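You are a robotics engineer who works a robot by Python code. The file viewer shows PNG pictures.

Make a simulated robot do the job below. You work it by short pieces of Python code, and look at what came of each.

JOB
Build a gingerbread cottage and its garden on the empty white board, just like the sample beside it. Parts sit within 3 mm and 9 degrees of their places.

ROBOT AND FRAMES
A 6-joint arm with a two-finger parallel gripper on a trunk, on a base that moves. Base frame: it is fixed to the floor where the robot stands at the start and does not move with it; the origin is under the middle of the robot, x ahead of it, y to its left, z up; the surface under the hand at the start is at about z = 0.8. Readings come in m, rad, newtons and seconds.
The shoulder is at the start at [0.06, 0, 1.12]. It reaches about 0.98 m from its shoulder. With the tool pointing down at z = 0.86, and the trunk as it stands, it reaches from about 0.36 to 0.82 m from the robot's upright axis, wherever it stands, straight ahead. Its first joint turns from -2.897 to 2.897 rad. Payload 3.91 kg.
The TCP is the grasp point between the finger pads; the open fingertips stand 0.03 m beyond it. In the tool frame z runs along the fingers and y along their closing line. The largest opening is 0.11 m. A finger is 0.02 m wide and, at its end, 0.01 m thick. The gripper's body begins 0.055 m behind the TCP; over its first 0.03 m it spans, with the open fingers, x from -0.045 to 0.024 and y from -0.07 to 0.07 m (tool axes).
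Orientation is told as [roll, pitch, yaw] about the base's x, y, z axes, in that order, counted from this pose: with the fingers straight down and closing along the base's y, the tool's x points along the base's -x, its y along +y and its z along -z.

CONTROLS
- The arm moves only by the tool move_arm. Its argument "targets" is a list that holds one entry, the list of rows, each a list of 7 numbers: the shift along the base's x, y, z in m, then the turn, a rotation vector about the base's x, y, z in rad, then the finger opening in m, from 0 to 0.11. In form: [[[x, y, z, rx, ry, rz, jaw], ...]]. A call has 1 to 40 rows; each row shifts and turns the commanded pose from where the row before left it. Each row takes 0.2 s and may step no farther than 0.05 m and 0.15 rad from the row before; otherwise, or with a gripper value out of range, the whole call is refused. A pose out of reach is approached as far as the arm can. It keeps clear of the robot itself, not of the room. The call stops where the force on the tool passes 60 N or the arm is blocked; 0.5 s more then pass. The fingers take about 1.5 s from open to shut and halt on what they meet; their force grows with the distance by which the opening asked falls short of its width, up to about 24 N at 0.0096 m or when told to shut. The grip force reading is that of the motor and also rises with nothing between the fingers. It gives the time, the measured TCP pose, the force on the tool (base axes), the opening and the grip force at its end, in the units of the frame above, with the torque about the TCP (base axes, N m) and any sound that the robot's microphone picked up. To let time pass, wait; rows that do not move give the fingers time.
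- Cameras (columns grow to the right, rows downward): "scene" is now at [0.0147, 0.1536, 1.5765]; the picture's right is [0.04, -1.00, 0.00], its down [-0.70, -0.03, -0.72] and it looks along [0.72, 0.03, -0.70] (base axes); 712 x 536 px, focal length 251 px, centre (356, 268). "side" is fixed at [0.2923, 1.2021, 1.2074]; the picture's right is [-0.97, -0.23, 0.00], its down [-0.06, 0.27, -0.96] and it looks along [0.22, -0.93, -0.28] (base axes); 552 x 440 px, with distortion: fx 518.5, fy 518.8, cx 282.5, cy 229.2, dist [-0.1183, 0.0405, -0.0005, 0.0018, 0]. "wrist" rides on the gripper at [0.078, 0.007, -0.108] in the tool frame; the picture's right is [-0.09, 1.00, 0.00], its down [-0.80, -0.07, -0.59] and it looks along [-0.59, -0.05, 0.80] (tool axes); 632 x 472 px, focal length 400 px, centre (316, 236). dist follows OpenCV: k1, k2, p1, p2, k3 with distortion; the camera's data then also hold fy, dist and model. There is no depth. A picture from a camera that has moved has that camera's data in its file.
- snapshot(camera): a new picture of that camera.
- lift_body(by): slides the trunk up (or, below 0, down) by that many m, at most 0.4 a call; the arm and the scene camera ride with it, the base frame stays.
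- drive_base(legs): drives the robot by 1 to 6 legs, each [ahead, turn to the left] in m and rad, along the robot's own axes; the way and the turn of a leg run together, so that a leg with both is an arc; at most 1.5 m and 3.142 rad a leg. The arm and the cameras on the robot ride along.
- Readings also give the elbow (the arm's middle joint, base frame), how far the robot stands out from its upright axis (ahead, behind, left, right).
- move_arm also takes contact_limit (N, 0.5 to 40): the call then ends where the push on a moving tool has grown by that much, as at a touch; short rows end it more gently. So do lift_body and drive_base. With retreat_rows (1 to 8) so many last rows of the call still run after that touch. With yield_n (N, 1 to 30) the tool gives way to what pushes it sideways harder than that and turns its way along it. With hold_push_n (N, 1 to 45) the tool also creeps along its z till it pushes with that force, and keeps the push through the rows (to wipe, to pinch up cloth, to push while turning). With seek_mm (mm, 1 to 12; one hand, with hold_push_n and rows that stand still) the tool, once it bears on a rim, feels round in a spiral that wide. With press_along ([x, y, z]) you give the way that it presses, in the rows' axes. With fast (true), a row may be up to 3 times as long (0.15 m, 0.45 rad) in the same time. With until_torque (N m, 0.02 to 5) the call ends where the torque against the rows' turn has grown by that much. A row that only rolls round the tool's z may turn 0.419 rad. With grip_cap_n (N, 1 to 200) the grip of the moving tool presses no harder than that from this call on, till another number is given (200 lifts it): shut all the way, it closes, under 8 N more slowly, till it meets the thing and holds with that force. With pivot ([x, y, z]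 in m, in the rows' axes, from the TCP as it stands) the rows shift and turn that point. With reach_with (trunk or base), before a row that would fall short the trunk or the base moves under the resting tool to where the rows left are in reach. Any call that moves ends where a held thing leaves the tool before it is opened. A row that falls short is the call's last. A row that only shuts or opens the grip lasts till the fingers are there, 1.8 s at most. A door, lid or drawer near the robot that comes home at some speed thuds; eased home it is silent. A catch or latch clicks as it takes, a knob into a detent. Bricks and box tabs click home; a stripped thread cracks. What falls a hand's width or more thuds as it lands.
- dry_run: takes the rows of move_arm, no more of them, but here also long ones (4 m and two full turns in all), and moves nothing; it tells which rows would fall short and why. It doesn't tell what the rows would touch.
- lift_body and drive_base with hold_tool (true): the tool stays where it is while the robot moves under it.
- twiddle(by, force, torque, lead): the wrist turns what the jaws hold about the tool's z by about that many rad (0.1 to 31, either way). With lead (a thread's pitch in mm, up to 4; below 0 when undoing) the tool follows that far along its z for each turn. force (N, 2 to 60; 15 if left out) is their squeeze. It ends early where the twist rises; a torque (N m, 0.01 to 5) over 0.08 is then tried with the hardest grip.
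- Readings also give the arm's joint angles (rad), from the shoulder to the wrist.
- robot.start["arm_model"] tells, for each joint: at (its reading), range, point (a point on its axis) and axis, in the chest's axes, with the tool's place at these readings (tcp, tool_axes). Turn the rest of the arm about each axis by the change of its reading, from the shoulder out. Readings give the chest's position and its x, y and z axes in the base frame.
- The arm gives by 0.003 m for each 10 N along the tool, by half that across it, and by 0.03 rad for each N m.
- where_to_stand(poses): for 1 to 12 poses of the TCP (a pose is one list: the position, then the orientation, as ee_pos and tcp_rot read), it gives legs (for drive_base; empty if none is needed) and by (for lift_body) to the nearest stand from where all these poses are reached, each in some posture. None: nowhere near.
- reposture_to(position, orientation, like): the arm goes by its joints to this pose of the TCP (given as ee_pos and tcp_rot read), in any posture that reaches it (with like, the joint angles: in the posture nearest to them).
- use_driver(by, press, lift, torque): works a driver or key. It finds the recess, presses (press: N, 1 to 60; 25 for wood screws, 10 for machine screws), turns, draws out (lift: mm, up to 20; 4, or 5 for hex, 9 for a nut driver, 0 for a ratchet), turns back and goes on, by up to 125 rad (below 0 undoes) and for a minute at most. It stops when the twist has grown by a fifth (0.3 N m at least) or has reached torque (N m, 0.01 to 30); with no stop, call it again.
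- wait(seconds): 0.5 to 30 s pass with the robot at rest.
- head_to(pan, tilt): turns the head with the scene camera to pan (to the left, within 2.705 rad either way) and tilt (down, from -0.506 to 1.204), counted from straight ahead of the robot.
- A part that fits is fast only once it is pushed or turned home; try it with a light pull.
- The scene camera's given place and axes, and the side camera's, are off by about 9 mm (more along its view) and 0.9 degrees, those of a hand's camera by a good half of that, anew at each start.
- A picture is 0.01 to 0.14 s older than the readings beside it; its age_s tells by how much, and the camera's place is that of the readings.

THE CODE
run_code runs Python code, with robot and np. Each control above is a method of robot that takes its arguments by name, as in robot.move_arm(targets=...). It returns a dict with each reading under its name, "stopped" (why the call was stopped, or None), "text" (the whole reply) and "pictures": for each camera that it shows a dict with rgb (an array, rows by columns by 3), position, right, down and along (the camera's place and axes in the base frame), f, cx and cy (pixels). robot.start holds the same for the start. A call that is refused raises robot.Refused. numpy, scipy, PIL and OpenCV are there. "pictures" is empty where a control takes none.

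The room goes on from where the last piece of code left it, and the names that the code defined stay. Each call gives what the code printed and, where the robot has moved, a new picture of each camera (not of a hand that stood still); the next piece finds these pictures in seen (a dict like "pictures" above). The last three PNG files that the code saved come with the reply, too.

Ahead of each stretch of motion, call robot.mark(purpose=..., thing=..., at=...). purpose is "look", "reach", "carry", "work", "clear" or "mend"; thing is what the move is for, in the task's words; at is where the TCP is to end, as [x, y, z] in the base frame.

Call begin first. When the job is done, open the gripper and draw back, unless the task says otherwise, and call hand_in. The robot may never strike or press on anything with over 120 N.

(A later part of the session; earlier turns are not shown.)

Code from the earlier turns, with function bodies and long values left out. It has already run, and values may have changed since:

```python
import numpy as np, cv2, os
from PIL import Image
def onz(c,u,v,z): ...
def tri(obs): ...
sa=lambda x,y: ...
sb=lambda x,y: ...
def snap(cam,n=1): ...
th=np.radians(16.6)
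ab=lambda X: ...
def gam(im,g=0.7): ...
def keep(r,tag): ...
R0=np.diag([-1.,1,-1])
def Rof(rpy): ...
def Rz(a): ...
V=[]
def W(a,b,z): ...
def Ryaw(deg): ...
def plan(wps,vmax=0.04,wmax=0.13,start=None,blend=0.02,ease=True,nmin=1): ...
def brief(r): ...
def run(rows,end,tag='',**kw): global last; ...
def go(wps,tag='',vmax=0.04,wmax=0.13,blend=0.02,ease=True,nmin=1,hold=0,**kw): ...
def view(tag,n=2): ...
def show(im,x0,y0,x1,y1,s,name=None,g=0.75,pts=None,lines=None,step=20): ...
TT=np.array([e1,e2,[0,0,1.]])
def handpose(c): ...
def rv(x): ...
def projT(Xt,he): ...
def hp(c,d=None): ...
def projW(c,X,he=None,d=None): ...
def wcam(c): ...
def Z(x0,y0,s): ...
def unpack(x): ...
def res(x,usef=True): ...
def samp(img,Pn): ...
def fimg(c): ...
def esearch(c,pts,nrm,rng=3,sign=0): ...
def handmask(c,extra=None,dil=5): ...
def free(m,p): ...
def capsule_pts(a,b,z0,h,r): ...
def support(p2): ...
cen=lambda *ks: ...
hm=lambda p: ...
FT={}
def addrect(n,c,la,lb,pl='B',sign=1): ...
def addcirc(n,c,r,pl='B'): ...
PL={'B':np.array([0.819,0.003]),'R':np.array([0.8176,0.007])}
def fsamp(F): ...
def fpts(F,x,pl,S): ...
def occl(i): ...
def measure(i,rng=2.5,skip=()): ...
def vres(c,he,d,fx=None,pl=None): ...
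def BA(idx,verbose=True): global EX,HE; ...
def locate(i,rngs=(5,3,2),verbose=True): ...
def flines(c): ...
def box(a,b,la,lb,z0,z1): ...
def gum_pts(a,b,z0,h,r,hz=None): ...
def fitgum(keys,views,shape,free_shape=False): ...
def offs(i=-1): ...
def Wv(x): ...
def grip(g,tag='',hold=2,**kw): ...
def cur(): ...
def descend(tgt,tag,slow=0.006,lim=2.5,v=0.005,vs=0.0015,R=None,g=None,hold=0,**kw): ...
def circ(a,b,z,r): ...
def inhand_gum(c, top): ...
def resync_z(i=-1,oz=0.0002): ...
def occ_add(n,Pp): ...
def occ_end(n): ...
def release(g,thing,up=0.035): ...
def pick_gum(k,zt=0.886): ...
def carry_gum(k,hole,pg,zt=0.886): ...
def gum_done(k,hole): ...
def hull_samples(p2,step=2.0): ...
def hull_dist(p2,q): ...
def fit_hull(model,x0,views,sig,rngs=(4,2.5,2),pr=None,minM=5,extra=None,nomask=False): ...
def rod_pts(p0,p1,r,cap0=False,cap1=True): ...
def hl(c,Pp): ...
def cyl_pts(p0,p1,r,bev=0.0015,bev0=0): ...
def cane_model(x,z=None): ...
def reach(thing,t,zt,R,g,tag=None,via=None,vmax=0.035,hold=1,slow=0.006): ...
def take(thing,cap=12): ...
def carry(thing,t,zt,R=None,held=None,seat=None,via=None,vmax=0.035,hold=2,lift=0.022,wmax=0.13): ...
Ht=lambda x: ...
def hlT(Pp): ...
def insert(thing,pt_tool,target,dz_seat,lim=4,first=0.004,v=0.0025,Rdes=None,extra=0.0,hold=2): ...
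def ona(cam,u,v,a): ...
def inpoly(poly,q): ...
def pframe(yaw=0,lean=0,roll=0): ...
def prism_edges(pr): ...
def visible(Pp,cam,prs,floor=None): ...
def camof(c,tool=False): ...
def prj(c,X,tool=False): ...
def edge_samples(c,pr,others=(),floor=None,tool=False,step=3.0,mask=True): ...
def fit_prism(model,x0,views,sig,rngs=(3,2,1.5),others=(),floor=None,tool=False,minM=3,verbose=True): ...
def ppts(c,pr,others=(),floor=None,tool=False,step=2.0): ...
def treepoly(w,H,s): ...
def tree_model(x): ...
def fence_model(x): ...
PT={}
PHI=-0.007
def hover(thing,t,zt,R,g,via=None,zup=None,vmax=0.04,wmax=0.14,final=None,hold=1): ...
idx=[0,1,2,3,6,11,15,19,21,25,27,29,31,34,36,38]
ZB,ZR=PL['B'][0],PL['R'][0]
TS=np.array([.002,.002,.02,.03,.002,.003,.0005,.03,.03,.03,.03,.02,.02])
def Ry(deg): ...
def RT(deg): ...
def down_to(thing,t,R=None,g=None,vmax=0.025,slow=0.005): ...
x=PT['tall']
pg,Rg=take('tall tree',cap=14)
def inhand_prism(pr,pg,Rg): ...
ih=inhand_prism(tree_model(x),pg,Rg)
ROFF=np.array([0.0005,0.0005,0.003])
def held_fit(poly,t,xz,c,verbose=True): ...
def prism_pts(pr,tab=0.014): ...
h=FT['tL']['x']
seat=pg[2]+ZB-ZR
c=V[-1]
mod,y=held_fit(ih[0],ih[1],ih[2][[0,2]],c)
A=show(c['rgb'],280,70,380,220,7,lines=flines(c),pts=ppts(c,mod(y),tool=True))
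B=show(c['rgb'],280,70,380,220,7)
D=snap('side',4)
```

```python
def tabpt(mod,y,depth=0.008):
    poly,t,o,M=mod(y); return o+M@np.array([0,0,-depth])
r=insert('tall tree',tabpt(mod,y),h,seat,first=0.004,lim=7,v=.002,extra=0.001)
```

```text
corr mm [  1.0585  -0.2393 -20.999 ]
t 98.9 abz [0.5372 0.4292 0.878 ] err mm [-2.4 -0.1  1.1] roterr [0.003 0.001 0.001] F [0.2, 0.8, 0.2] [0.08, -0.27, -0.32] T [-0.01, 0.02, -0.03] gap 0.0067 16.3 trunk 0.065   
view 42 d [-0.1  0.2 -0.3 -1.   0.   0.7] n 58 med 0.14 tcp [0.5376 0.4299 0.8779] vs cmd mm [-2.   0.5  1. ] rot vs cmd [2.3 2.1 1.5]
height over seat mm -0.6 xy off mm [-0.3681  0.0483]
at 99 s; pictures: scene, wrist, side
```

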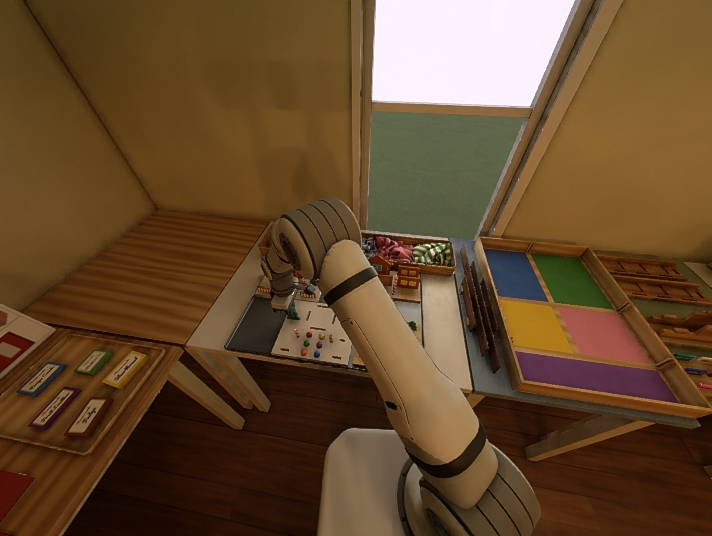

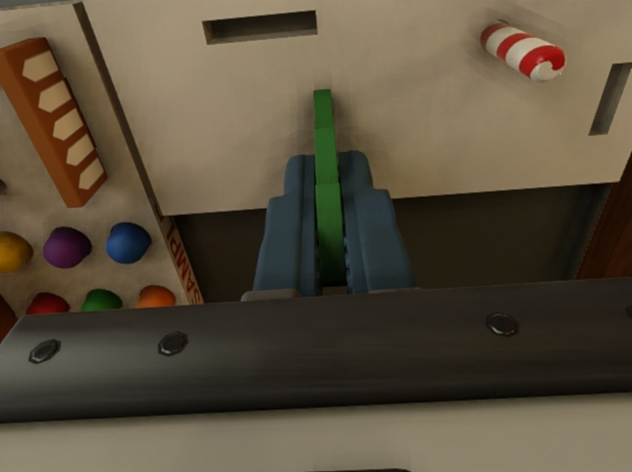

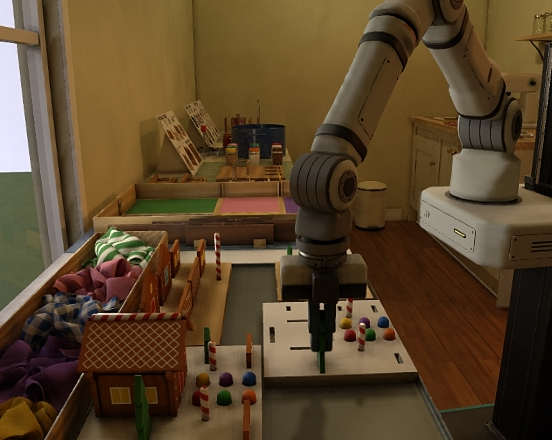

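```python
def placed_occ(n,pr): 
    poly,t,o,M=pr; occ_add(n,prism_edges((poly,t+.003,o,M)).reshape(-1,3))
def onboard(pr,h,yaw=0): return pr[0],pr[1],np.array([h[0],h[1],ZB]),pframe(PHI+yaw)
release(0.022,'tall tree',up=.07); FT['tL']['until']=len(V)-3; placed_occ('tallB',onboard(tree_model(PT['tall']),h))
OFF=np.array([-0.0012,0.0003,0.0007])
p=cur(); robot.mark(purpose='reach',thing='middle tree',at=list(W(.5583,.096,.872)))
go([(Wv([p[0],p[1],.945]),None,None),(Wv([.55,.37,.96]),None,.024)],'leave tall',blend=.012); c=view('leave tall'); locate(len(V)-1)
show(c['rgb'],0,0,632,310,2,'a.png',lines=flines(c));
x=PT['mid']
pp,RR=hover('middle tree',x[:2],0.93,Ry(90),0.024,final=ZR+.052)
PT['mid']=x=fit_prism(tree_model,x,[0,1,2,len(V)-1],TS,floor=ZR-.0005,rngs=(2,1.5))
down_to('middle tree',[x[0],x[1],ZR+.051])
pg,Rg=take('middle tree',cap=14); ih=inhand_prism(tree_model(x),pg,Rg); print(ih[2])
h=FT['tBR']['x']; occ_end('mid'); seat=pg[2]+ZB-ZR
pp,RR=carry('middle tree',[h[0],h[1]+ih[2][0],seat+.02],0.908,R=Ry(90),held=prism_pts(ih),seat=seat)
c=V[-1]; mod,y=held_fit(ih[0],ih[1],ih[2][[0,2]],c)
A=show(c['rgb'],280,70,380,220,7,lines=flines(c),pts=ppts(c,mod(y),tool=True));B=show(c['rgb'],280,70,380,220,7);Image.fromarray(np.hstack([A,B])).save('b.png')
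```

```text
t 99.7 abz [0.5372 0.4281 0.8772] err mm [-2.4 -1.3  0.3] roterr [0.003 0.001 0.001] F [0.3, 0.3, 0.2] [-0.05, 0.18, -0.29] T [-0.01, -0.01, 0.02] gap 0.0216 0.0 trunk 0.065   
t 101.3 abz [0.5476 0.3697 0.9606] err mm [-2.4 -0.3  0.6] roterr [-0.003 -0.001  0.002] F [0.0, -0.6, -0.8]  T [0.02, -0.02, 0.0] gap 0.0237 0.1 trunk 0.065   
view 43 d [-0.1 -0.2 -0.1 -0.2  0.3  0.5] n 102 med 0.15 tcp [0.5485 0.3701 0.9614] vs cmd mm [-1.5  0.1  1.4] rot vs cmd [-2.9 -1.2  2.4]
t 103.3 abz [0.5574 0.0952 0.9294] err mm [-2.5 -0.6  0.1] roterr [-0.002 -0.001  0.003] F [0.3, -0.7, 0.6]  T [-0.03, 0.0, 0.01] gap 0.0237 0.0 trunk 0.065   
view 44 d [ 1.2 -0.2  0.5 -0.1  0.9  0.3] n 153 med 0.13 tcp [0.5583 0.0965 0.9302] vs cmd mm [-1.6  0.7  0.9] rot vs cmd [0.4 0.2 4.2]
 x [ 0.5584  0.0962 -0.0054  0.0009  0.0444  0.0678  0.0065  0.5026  0.8506  0.3069  0.5947  0.3505  0.6618] 
 sd [0.0001 0.     0.0025 0.001  0.0002 0.0002 0.     0.0108 0.0062 0.0105 0.0045 0.0035 0.0029] n 281 med 0.26
t 104.8 abz [0.559  0.0951 0.8697] err mm [-1.  -0.4  0.2] roterr [-0.005 -0.003  0.   ] F [-0.4, 0.6, 0.3]  T [0.03, -0.01, 0.02] gap 0.0237 0.1 trunk 0.065   
view 45 d [ 0.3  0.5  1.1 -1.3  0.1  0.8] n 72 med 0.15 tcp [0.559  0.0954 0.8708] vs cmd mm [-1.  -0.1  1.2] rot vs cmd [-3.5 -0.1  2.3]
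t 106.0 abz [0.559  0.0953 0.8697] err mm [-1.  -0.2  0.2] roterr [-0.005 -0.001  0.   ] F [-1.6, 0.1, 0.5] [0.0, 0.07, 0.09] T [-0.02, 0.03, -0.03] gap 0.0067 18.7 trunk 0.065   
view 46 d [ 0.3  0.3  1.2 -1.  -0.   0.4] n 73 med 0.15 tcp [0.5593 0.0955 0.8703] vs cmd mm [-0.7  0.   0.8] rot vs cmd [-3.5  1.3  2.3]
[-0.0009  0.0008  0.0509]
t 108.5 abz [0.5707 0.2376 0.8915] err mm [-2.  -0.4 -0.5] roterr [-0.005 -0.001  0.   ] F [0.3, 0.1, -0.5] [-0.06, 0.02, -0.23] T [0.05, 0.03, 0.0] gap 0.0067 19.4 trunk 0.065   
view 47 d [ 0.4  0.3 -0.1 -0.5  0.7  0.7] n 56 med 0.31 tcp [0.5713 0.2388 0.8923] vs cmd mm [-1.4  0.8  0.3] rot vs cmd [-4.2  0.3  1.5]
 x [-0.0005  0.0001  0.0509 -0.0003  0.0012  0.0005] 
 sd [0.0001 0.0002 0.0003 0.0084 0.0032 0.002 ] n 50 med 0.31
at 109 s; pictures: scene, wrist, side, a.png, b.png
```

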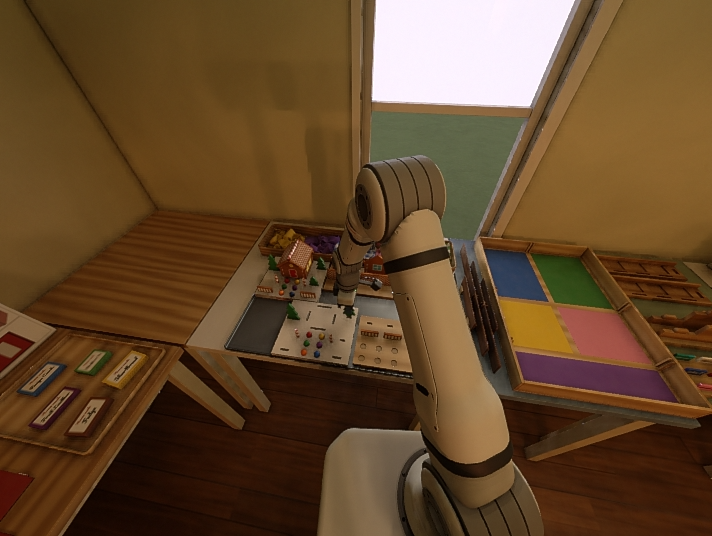

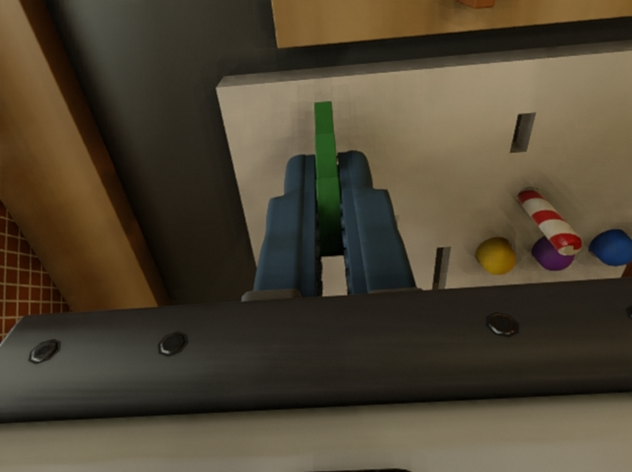

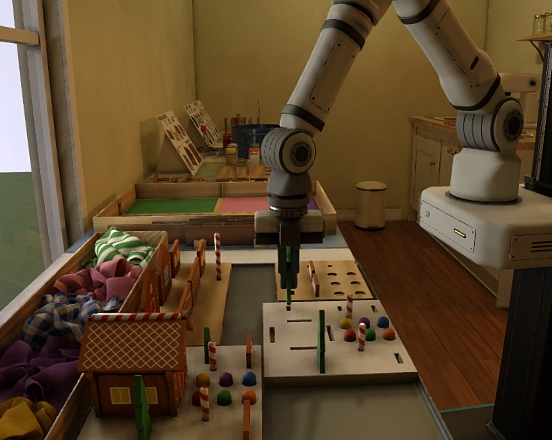

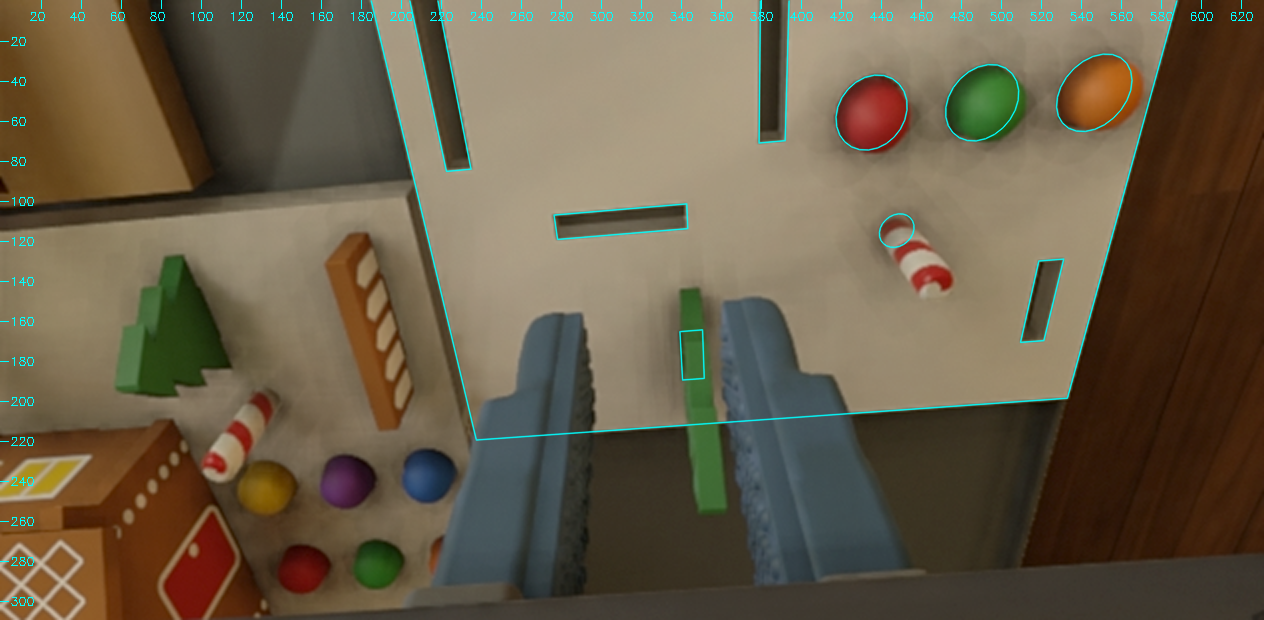

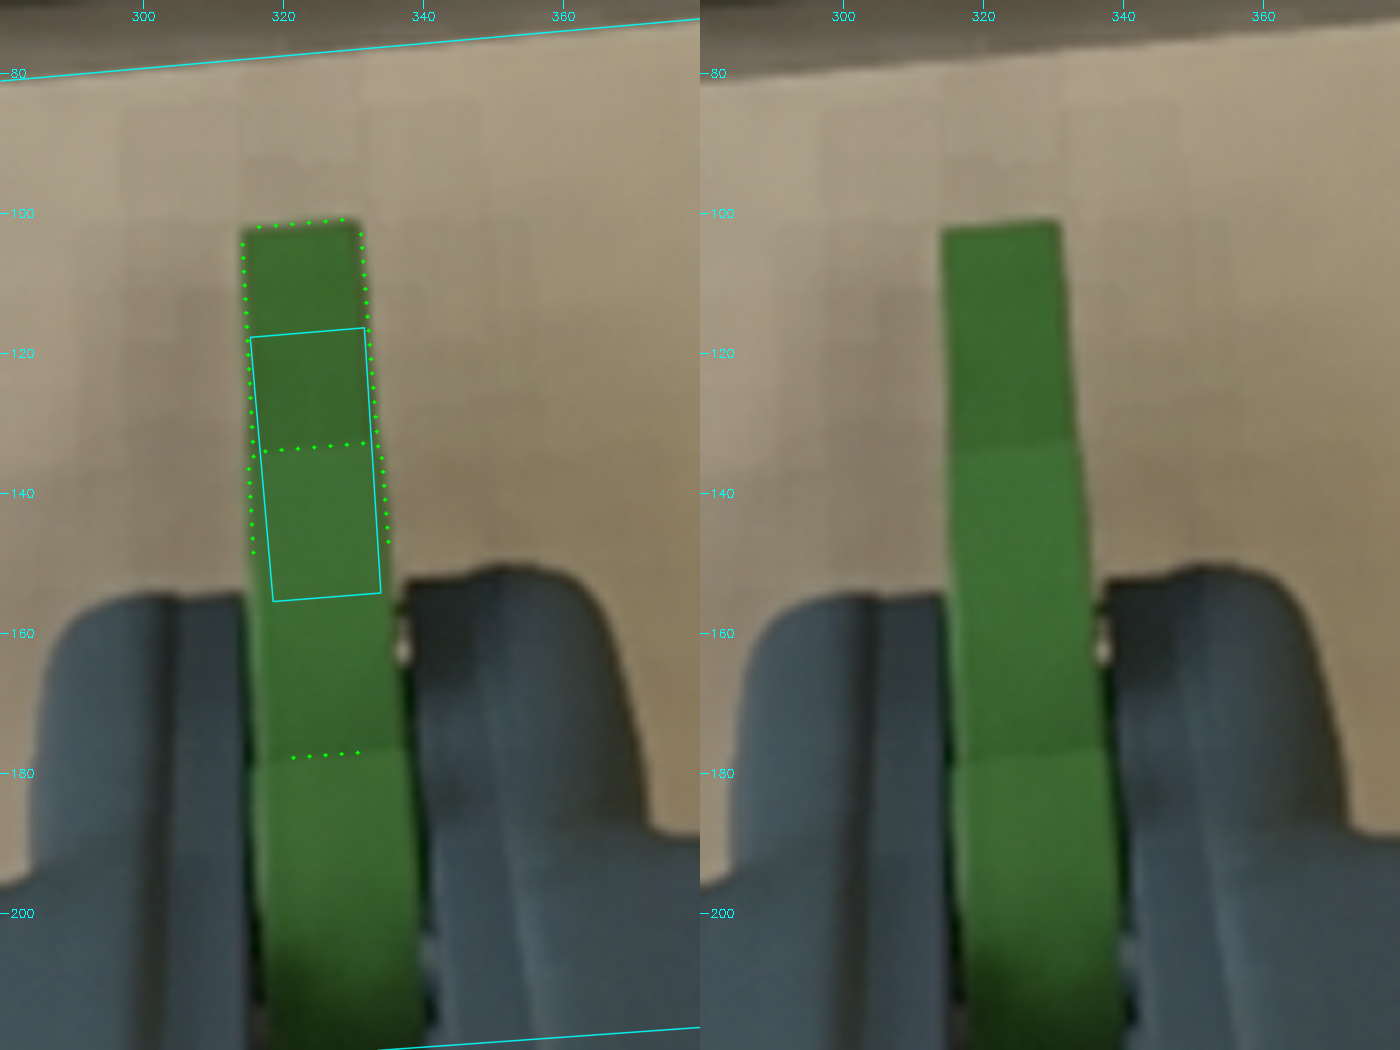

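```python
y[0]=-0.0007
r=insert('middle tree',tabpt(mod,y),h,seat,first=0.004,lim=7,v=.002,extra=0.001)
if not r['stopped']:
    release(0.022,'middle tree',up=.05); FT['tBR']['until']=len(V)-3; placed_occ('midB',onboard(tree_model(PT['mid']),h))
    OFF=np.array([-0.0013,0.0003,0.0007]); x=PT['small']
    pp,RR=hover('small tree',x[:2],0.912,Ry(90),0.024,zup=.932,final=ZR+.045)
    PT['small']=x=fit_prism(tree_model,x,[0,1,2,len(V)-1],TS,floor=ZR-.0005,rngs=(2,1.5))
    down_to('small tree',[x[0],x[1],ZR+.043])
    pg,Rg=take('small tree',cap=14); ih=inhand_prism(tree_model(x),pg,Rg); print(ih[2])
    h=FT['tFR']['x']; occ_end('small'); seat=pg[2]+ZB-ZR
    pp,RR=carry('small tree',[h[0],h[1]+ih[2][0],seat+.02],0.915,R=Ry(90),held=prism_pts(ih),seat=seat)
    c=V[-1]; mod,y=held_fit(ih[0],ih[1],ih[2][[0,2]],c)
    A=show(c['rgb'],280,70,380,220,7,lines=flines(c),pts=ppts(c,mod(y),tool=True));B=show(c['rgb'],280,70,380,220,7);Image.fromarray(np.hstack([A,B])).save('b.png')
```

```text
corr mm [  0.2286  -0.0518 -20.5863]
t 111.3 abz [0.5715 0.2384 0.8729] err mm [-1.3  0.4  1.5] roterr [-0.005 -0.001  0.   ] F [0.0, -0.4, -0.4] [-0.2, 0.23, 0.21] T [0.0, 0.03, -0.04] gap 0.0067 18.7 trunk 0.065   
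view 48 d [ 0.3  0.  -0.2 -0.4  0.5  0. ] n 46 med 0.28 tcp [0.5712 0.2388 0.8728] vs cmd mm [-1.6  0.8  1.3] rot vs cmd [-4.   0.3  0.5]
height over seat mm 0.1 xy off mm [-0.2585 -0.0037]
t 112.1 abz [0.5719 0.2385 0.8724] err mm [-1.   0.5  1. ] roterr [-0.005 -0.001  0.   ] F [-0.7, -0.5, -0.1] [-0.14, -0.33, -0.03] T [0.02, 0.0, 0.02] gap 0.0213 0.0 trunk 0.065   
t 114.8 abz [0.5574 0.0262 0.9132] err mm [-1.6  0.6  1.9] roterr [-0.004 -0.005  0.   ] F [0.1, -0.6, 0.4]  T [0.0, 0.02, -0.01] gap 0.0268 0.0 trunk 0.065   
view 49 d [ 0.7  0.7  2.1 -1.   0.1  0.4] n 119 med 0.18 tcp [0.5573 0.0269 0.9129] vs cmd mm [-1.8  1.2  1.6] rot vs cmd [-3.4 -2.7  1.9]
 x [0.5576 0.0261 0.008  0.0059 0.0413 0.0483 0.0066 0.5426 0.8456 0.3039 0.585  0.362  0.6758] 
 sd [0.0001 0.0001 0.0036 0.0018 0.0002 0.0004 0.0001 0.0267 0.0068 0.0231 0.0051 0.0076 0.0073] n 168 med 0.22
t 116.2 abz [0.5586 0.026  0.861 ] err mm [-0.8  1.1  0.2] roterr [-0.005 -0.003  0.   ] F [-0.1, -0.3, -0.4]  T [0.03, -0.05, 0.01] gap 0.0244 0.1 trunk 0.065   
view 50 d [ 0.6  0.7  0.9 -0.6  0.1  0.7] n 73 med 0.18 tcp [0.5586 0.0259 0.8621] vs cmd mm [-0.8  1.   1.3] rot vs cmd [-3.7 -0.5  2.4]
t 117.4 abz [0.5586 0.0259 0.8627] err mm [-0.9  1.   1.9] roterr [-0.005 -0.003  0.   ] F [0.1, 0.0, 0.6] [0.05, -0.33, 0.53] T [-0.04, 0.01, 0.0] gap 0.0067 21.9 trunk 0.065   
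view 51 d [ 0.3  0.5  1.3 -1.1 -0.7 -0.2] n 74 med 0.21 tcp [0.5581 0.0258 0.8625] vs cmd mm [-1.4  0.9  1.7] rot vs cmd [-3.8 -1.   1.9]
[-0.0004  0.0005  0.0431]
t 120.7 abz [0.4813 0.2462 0.8848] err mm [-1.5  0.9  0.6] roterr [-0.005 -0.003  0.   ] F [1.0, 0.1, -0.2] [0.48, 0.09, -0.27] T [-0.02, 0.01, 0.01] gap 0.0065 21.7 trunk 0.065   
view 52 d [ 0.2 -0.1 -0.4 -0.  -0.  -0.3] n 96 med 0.24 tcp [0.4816 0.2465 0.8852] vs cmd mm [-1.1  1.3  1.1] rot vs cmd [-4.4 -0.6  1. ]
 x [-0.0003  0.0001  0.0429  0.0007  0.0001 -0.0028] 
 sd [0.0001 0.0002 0.0002 0.0084 0.0038 0.0026] n 44 med 0.18
at 121 s; pictures: scene, wrist, side, b.png
```

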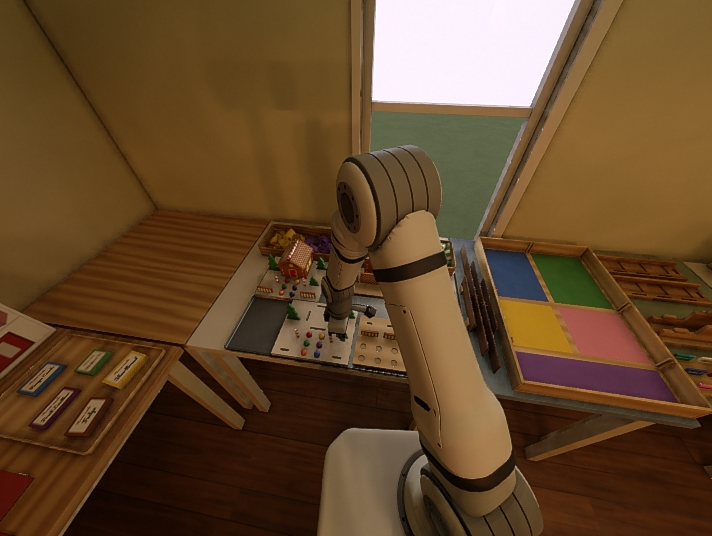

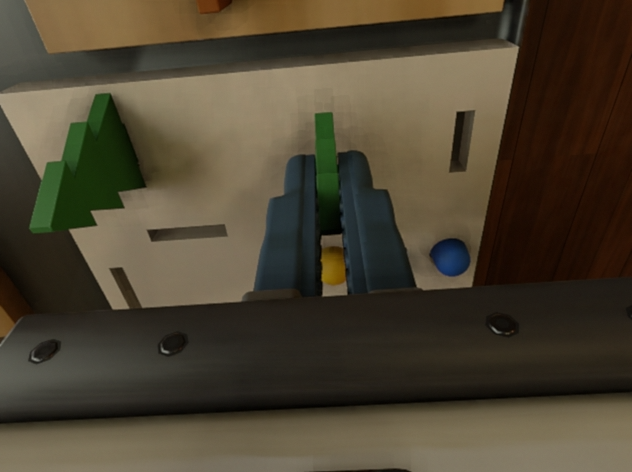

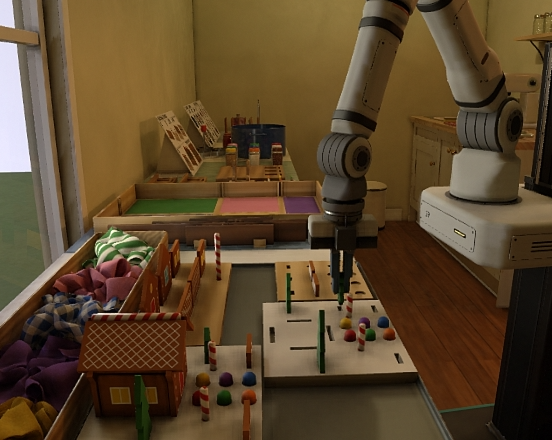

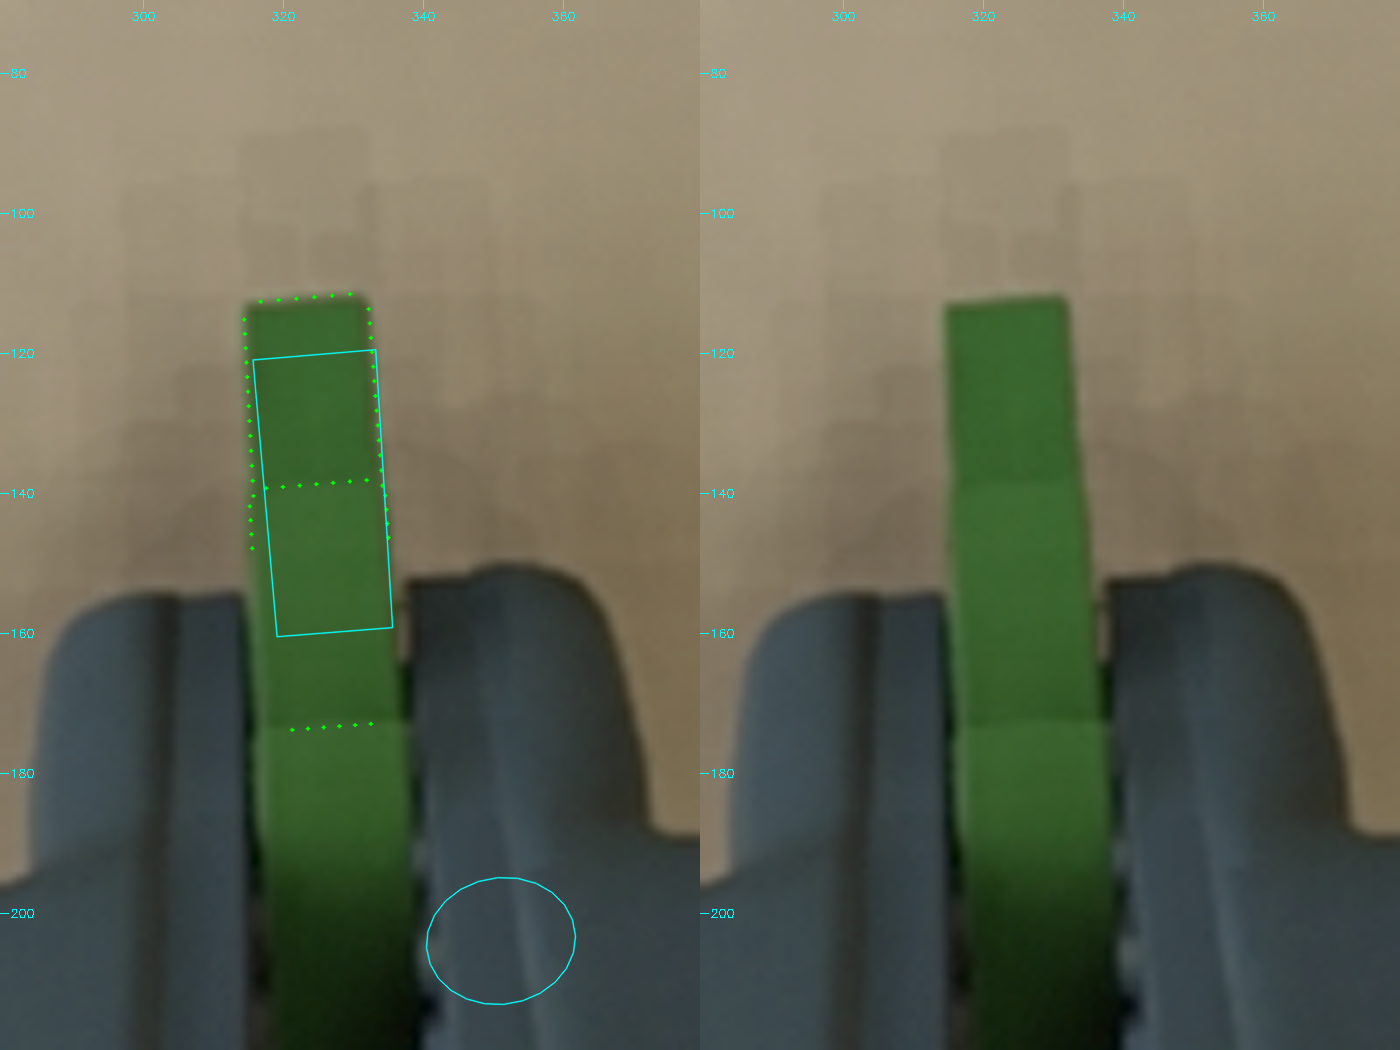

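```python
r=insert('small tree',tabpt(mod,y),h,seat,first=0.004,lim=7,v=.002,extra=0.001)
FS=np.array([.002,.002,.02,.01,.002,.002,.0003])
if not r['stopped']:
    release(0.022,'small tree',up=.05); FT['tFR']['until']=len(V)-3; placed_occ('smallB',onboard(tree_model(PT['small']),h))
    OFF=np.array([-0.0013,0.0007,0.001]); ROFF=np.array([-0.0015,0,0.003])
    PT['f2'][[1,4]]=[.0888,.0575]
    for k in('f1','f2'): PT[k]=fit_prism(fence_model,PT[k],[1,2,29,34,36,37,38,39,44,45,49,50],FS,floor=ZR-.0005,rngs=(3,2,1.5))
    x=PT['f1']
    r=reach('left fence',[x[0],x[1],ZR+.0365],0.912,Ry(90),0.024)
    pg,Rg=take('left fence',cap=14); ih=inhand_prism(fence_model(x),pg,Rg); print(ih[2])
    h=FT['feL']['x']; occ_end('fence1'); seat=pg[2]+ZB-ZR
    pp,RR=carry('left fence',[h[0],h[1]+ih[2][0],seat+.02],0.932,R=Ry(90),held=prism_pts(ih),seat=seat)
    c=V[-1]; mod,y=held_fit(ih[0],ih[1],ih[2][[0,2]],c)
    A=show(c['rgb'],280,70,380,220,7,lines=flines(c),pts=ppts(c,mod(y),tool=True));B=show(c['rgb'],280,70,380,220,7);Image.fromarray(np.hstack([A,B])).save('b.png')
```

```text
corr mm [ -0.152   -0.69   -21.3648]
t 123.5 abz [0.4803 0.2454 0.8638] err mm [-2.3  0.9  1. ] roterr [-0.004 -0.005  0.   ] F [1.1, 0.7, 1.7] [0.54, 0.83, 1.7] T [0.04, -0.04, -0.01] gap 0.0065 21.3 trunk 0.065   
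view 53 d [ 0.2  0.1  0.3 -0.5 -0.1 -0. ] n 82 med 0.19 tcp [0.4809 0.2456 0.8642] vs cmd mm [-1.7  1.1  1.4] rot vs cmd [-4.2 -2.6  2. ]
height over seat mm -0.7 xy off mm [-0.4978 -0.1917]
t 124.3 abz [0.4803 0.2454 0.8635] err mm [-2.3  0.9  0.7] roterr [-0.004 -0.005  0.   ] F [-0.1, 0.1, -0.3] [0.65, 0.25, 0.56] T [-0.03, 0.0, -0.03] gap 0.0213 0.0 trunk 0.065   
 x [ 0.5139  0.1611 -0.0049  0.0044  0.0575  0.0248  0.0065] 
 sd [0.     0.     0.0006 0.0011 0.0001 0.     0.    ] n 756 med 0.25
 x [ 0.5136  0.0896 -0.0035  0.      0.0556  0.0249  0.0065] 
 sd [0.     0.     0.0007 0.0012 0.0001 0.     0.    ] n 545 med 0.32
t 126.4 abz [0.5131 0.161  0.8562] err mm [-2.1  0.6  1.3] roterr [-0.     0.003  0.001] F [0.1, -0.2, -0.4]  T [0.04, 0.03, 0.02] gap 0.0237 0.1 trunk 0.065   
view 54 d [ 0.  -0.6  0.4 -0.8 -0.4  0.3] n 99 med 0.13 tcp [0.5124 0.161  0.8566] vs cmd mm [-2.8  0.6  1.7] rot vs cmd [0.3 1.6 2.3]
t 127.6 abz [0.5135 0.1612 0.8563] err mm [-1.8  0.8  1.4] roterr [-0.     0.003  0.001] F [0.6, 0.5, 0.1] [-0.06, -0.11, -0.1] T [-0.06, 0.04, -0.01] gap 0.0061 19.1 trunk 0.065   
view 55 d [-0.3 -0.3 -1.   0.1 -0.1 -0.1] n 112 med 0.13 tcp [0.5137 0.1615 0.8563] vs cmd mm [-1.5  1.   1.4] rot vs cmd [-0.3  1.8  1. ]
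[ 0.0004 -0.0003  0.0369]
t 131.1 abz [0.4218 0.4197 0.8788] err mm [-2.4 -0.3  1.1] roterr [-0.     0.003  0.001] F [-0.3, 0.0, 1.1] [-0.17, 0.18, -0.67] T [0.0, 0.01, 0.0] gap 0.0061 19.5 trunk 0.065   
view 56 d [-0.   0.1 -0.2  0.  -0.5 -0.4] n 19 med 0.14 tcp [0.4225 0.4196 0.879 ] vs cmd mm [-1.6 -0.4  1.3] rot vs cmd [0.8 2.1 2.1]
 x [ 0.0002  0.0001  0.0369 -0.0004  0.0006  0.0025] 
 sd [0.0001 0.0002 0.0002 0.0073 0.0034 0.0029] n 44 med 0.34
at 131 s; pictures: scene, wrist, side, b.png
```

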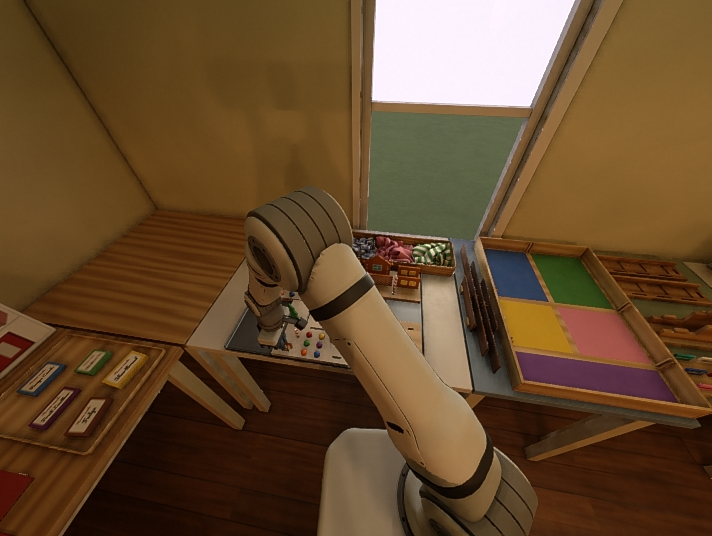

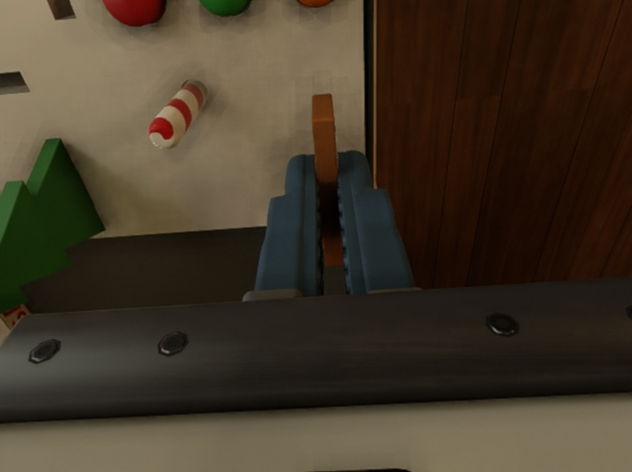

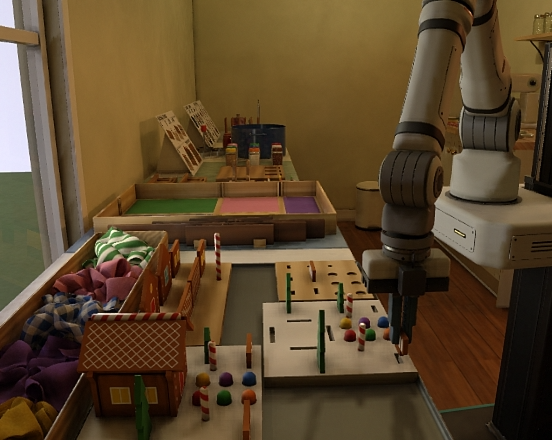

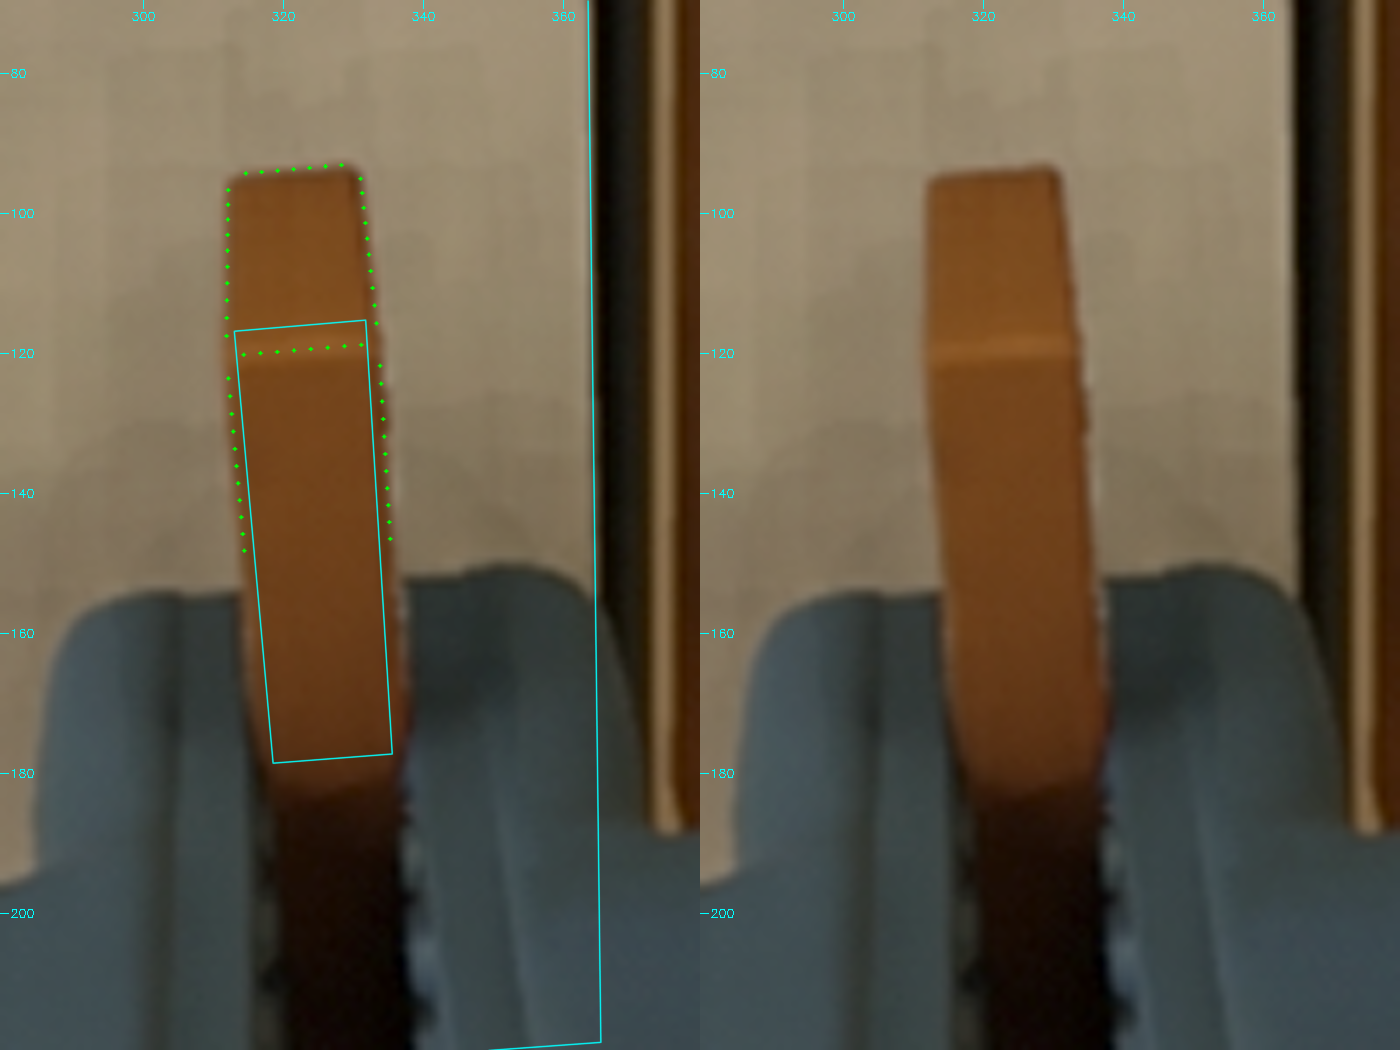

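```python
r=insert('left fence',tabpt(mod,y),h,seat,first=0.004,lim=7,v=.002,extra=0.0006)
x=PT['f2'].copy(); x[[1,4]]=[.0883,.0575]
ims=[show(V[i]['rgb'],x0,y0,x0+130,y0+130,5,pts=ppts(V[i],fence_model(x),floor=ZR-.0005,step=4)) for i,x0,y0 in((1,220,55),(29,430,170),(44,370,20),(45,400,70))]
Image.fromarray(np.vstack([np.hstack(ims[:2]),np.hstack(ims[2:])])).save('a.png')
```

```text
corr mm [  0.4667   0.8953 -20.8518]
t 133.9 abz [0.4228 0.4205 0.8587] err mm [-1.9 -0.3  1.8] roterr [-0.     0.003  0.001] F [0.6, 0.0, 0.3] [-0.96, -0.36, 0.85] T [-0.08, -0.02, -0.02] gap 0.0061 18.8 trunk 0.065   
view 57 d [ 0.   0.1 -0.2 -0.1 -0.2 -0.4] n 12 med 0.1 tcp [0.4232 0.4211 0.8585] vs cmd mm [-1.4  0.2  1.6] rot vs cmd [0.7 2.9 1.8]
height over seat mm -0.3 xy off mm [0.1428 0.5797]
at 134 s; pictures: scene, wrist, side, a.png
```

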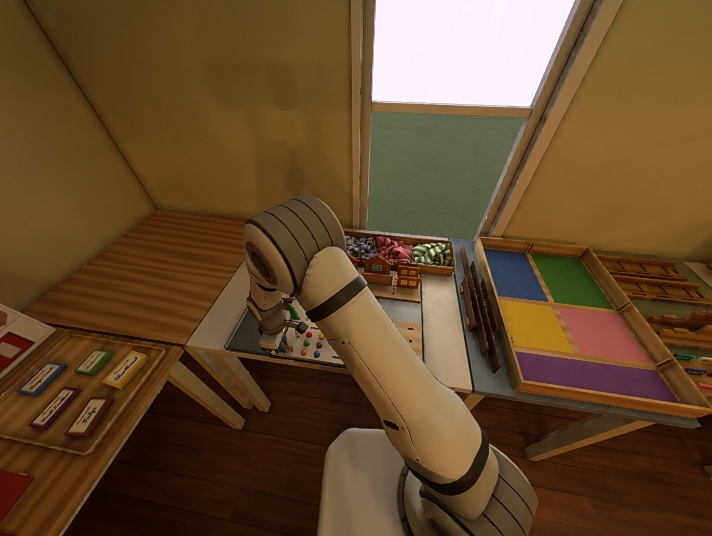

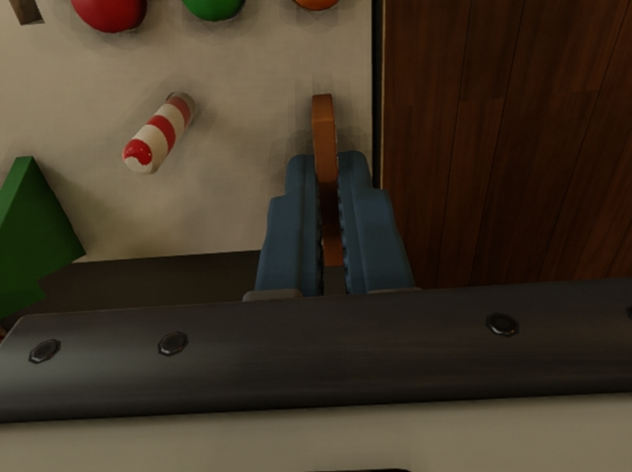

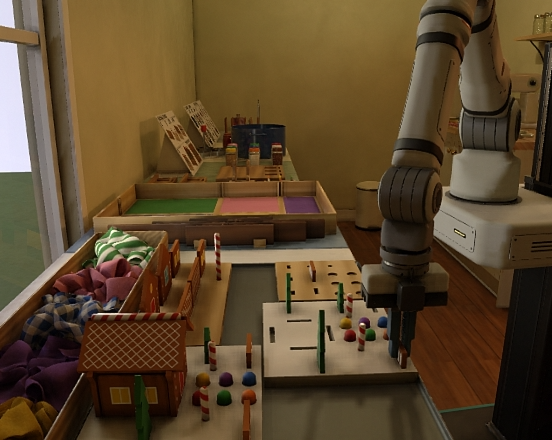

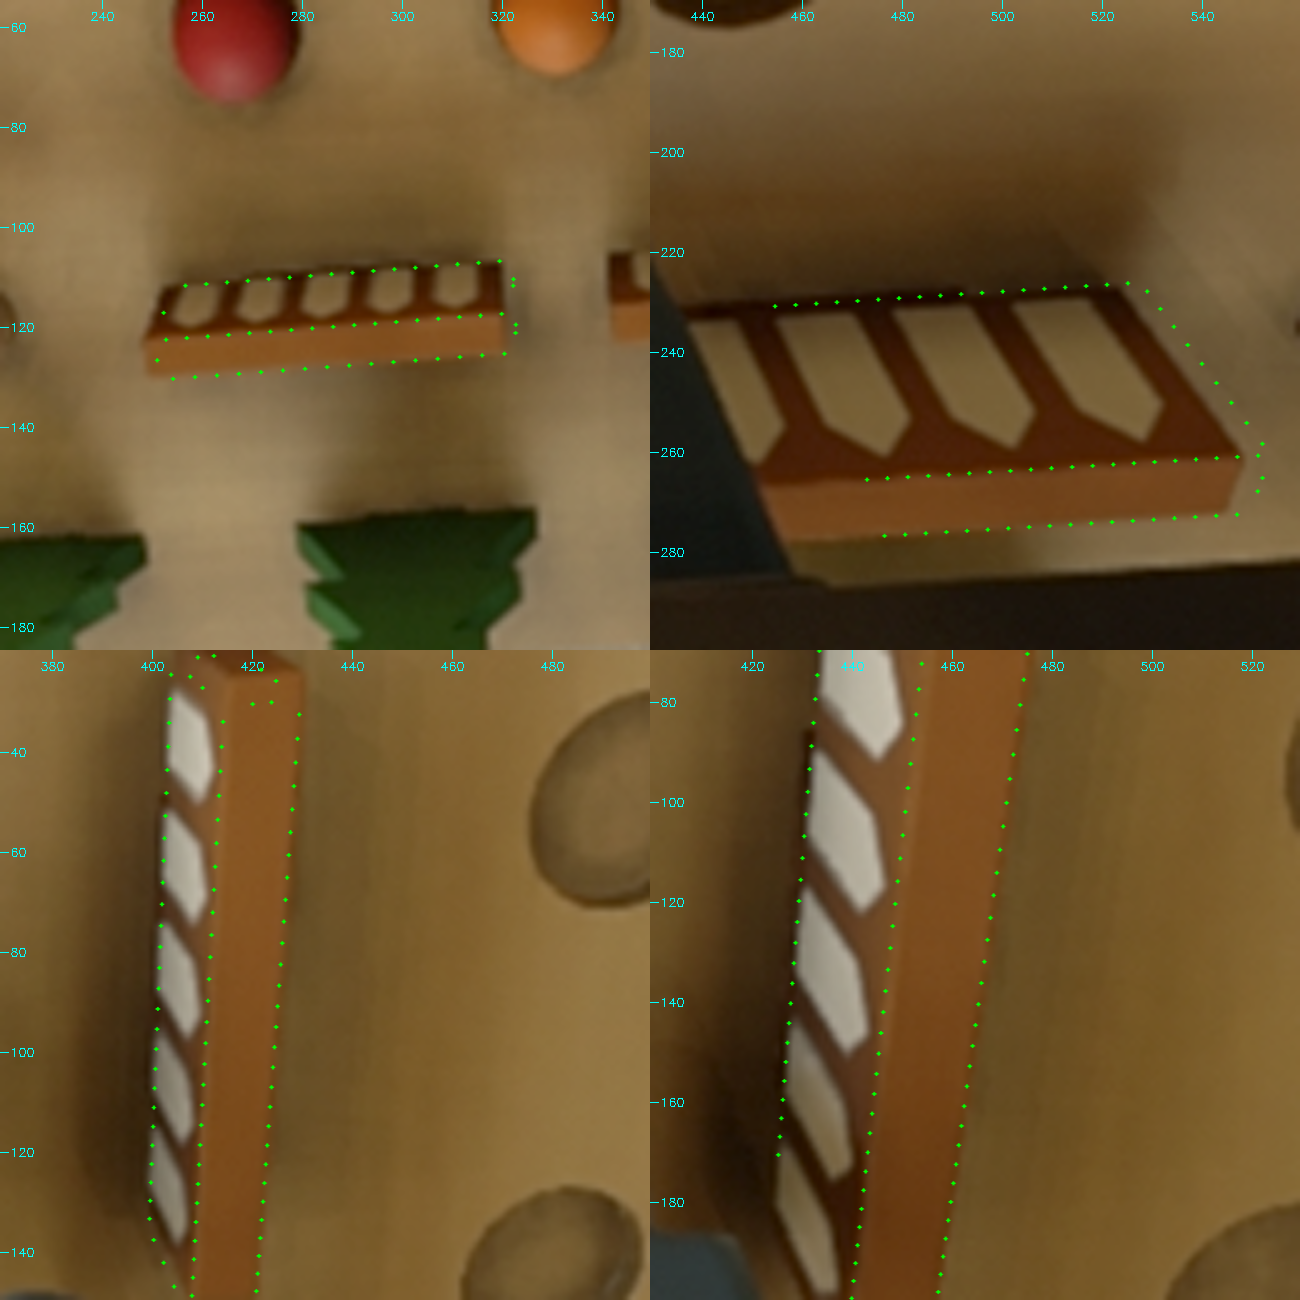

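```python
x=PT['f2'].copy(); x[[1,4]]=[.0862,.0575]
PT['f2']=x=fit_prism(fence_model,x,[1,2,29,34,44,45,49,50],FS,floor=ZR-.0005,rngs=(2.5,2,1.5))
assert abs(x[4]-.0575)<.0005
release(0.022,'left fence',up=.05); FT['feL']['until']=len(V)-3; placed_occ('feLB',onboard(fence_model(PT['f1']),h))
OFF=np.array([-0.0018,0.0005,0.0013])
r=reach('right fence',[x[0],x[1],ZR+.0365],0.918,Ry(90),0.024)
pg,Rg=take('right fence',cap=14); ih=inhand_prism(fence_model(x),pg,Rg); print(ih[2])
h=FT['feR']['x']; occ_end('fence2'); seat=pg[2]+ZB-ZR
pp,RR=carry('right fence',[h[0],h[1]+ih[2][0],seat+.02],0.895,R=Ry(90),held=prism_pts(ih),seat=seat,via=[(Wv([.43,.185,.895]),None,None)])
c=V[-1]; mod,y=held_fit(ih[0],ih[1],ih[2][[0,2]],c)
A=show(c['rgb'],280,70,380,220,7,lines=flines(c),pts=ppts(c,mod(y),tool=True));B=show(c['rgb'],280,70,380,220,7);Image.fromarray(np.hstack([A,B])).save('b.png')
```

```text
x [ 0.5135  0.0862 -0.0051  0.0036  0.0577  0.0249  0.0065] 
 sd [0.     0.     0.0006 0.0011 0.     0.     0.    ] n 597 med 0.31
t 134.7 abz [0.4229 0.4207 0.8584] err mm [-1.7 -0.2  1.5] roterr [-0.001  0.003  0.001] F [0.0, 0.6, -0.3] [0.16, -0.18, 0.6] T [-0.03, -0.01, -0.02] gap 0.022 0.1 trunk 0.065   
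t 138.5 abz [0.5132 0.0848 0.8539] err mm [-2.1 -0.9 -0.7] roterr [-0.004  0.003  0.003] F [-0.4, 0.1, -0.5]  T [0.05, 0.0, 0.0] gap 0.0231 0.1 trunk 0.065   
view 58 d [ 0.2  0.2 -1.6  0.3  0.8  0.5] n 75 med 0.18 tcp [0.5137 0.0858 0.8551] vs cmd mm [-1.6  0.1  0.5] rot vs cmd [-1.5  4.2  1.6]
t 139.7 abz [0.5136 0.0849 0.8544] err mm [-1.8 -0.8 -0.2] roterr [-0.004  0.005  0.003] F [-0.8, 0.1, 1.0] [0.1, 0.07, 0.25] T [-0.02, 0.03, 0.0] gap 0.0059 20.4 trunk 0.065   
view 59 d [ 0.   0.  -1.7  0.6  0.8  0.1] n 88 med 0.18 tcp [0.5143 0.0859 0.8552] vs cmd mm [-1.   0.2  0.6] rot vs cmd [-1.9  5.2  1.7]
[-0.0003  0.0006  0.0358]
t 142.4 abz [0.4217 0.2521 0.8756] err mm [-1.7  0.5 -0.7] roterr [-0.005  0.003  0.003] F [0.2, 0.2, 0.8] [-0.32, 0.55, -0.19] T [0.02, -0.01, 0.01] gap 0.0058 20.7 trunk 0.065   
view 60 d [ 0.1 -0.  -0.5 -0.   0.  -0.4] n 62 med 0.27 tcp [0.4219 0.2524 0.8756] vs cmd mm [-1.5  0.8 -0.7] rot vs cmd [-3.1  4.6  2.8]
 x [-0.0003  0.0001  0.0357  0.0012  0.0008 -0.0024] 
 sd [0.0001 0.0002 0.0002 0.0066 0.003  0.0024] n 45 med 0.13
at 142 s; pictures: scene, wrist, side, b.png
```

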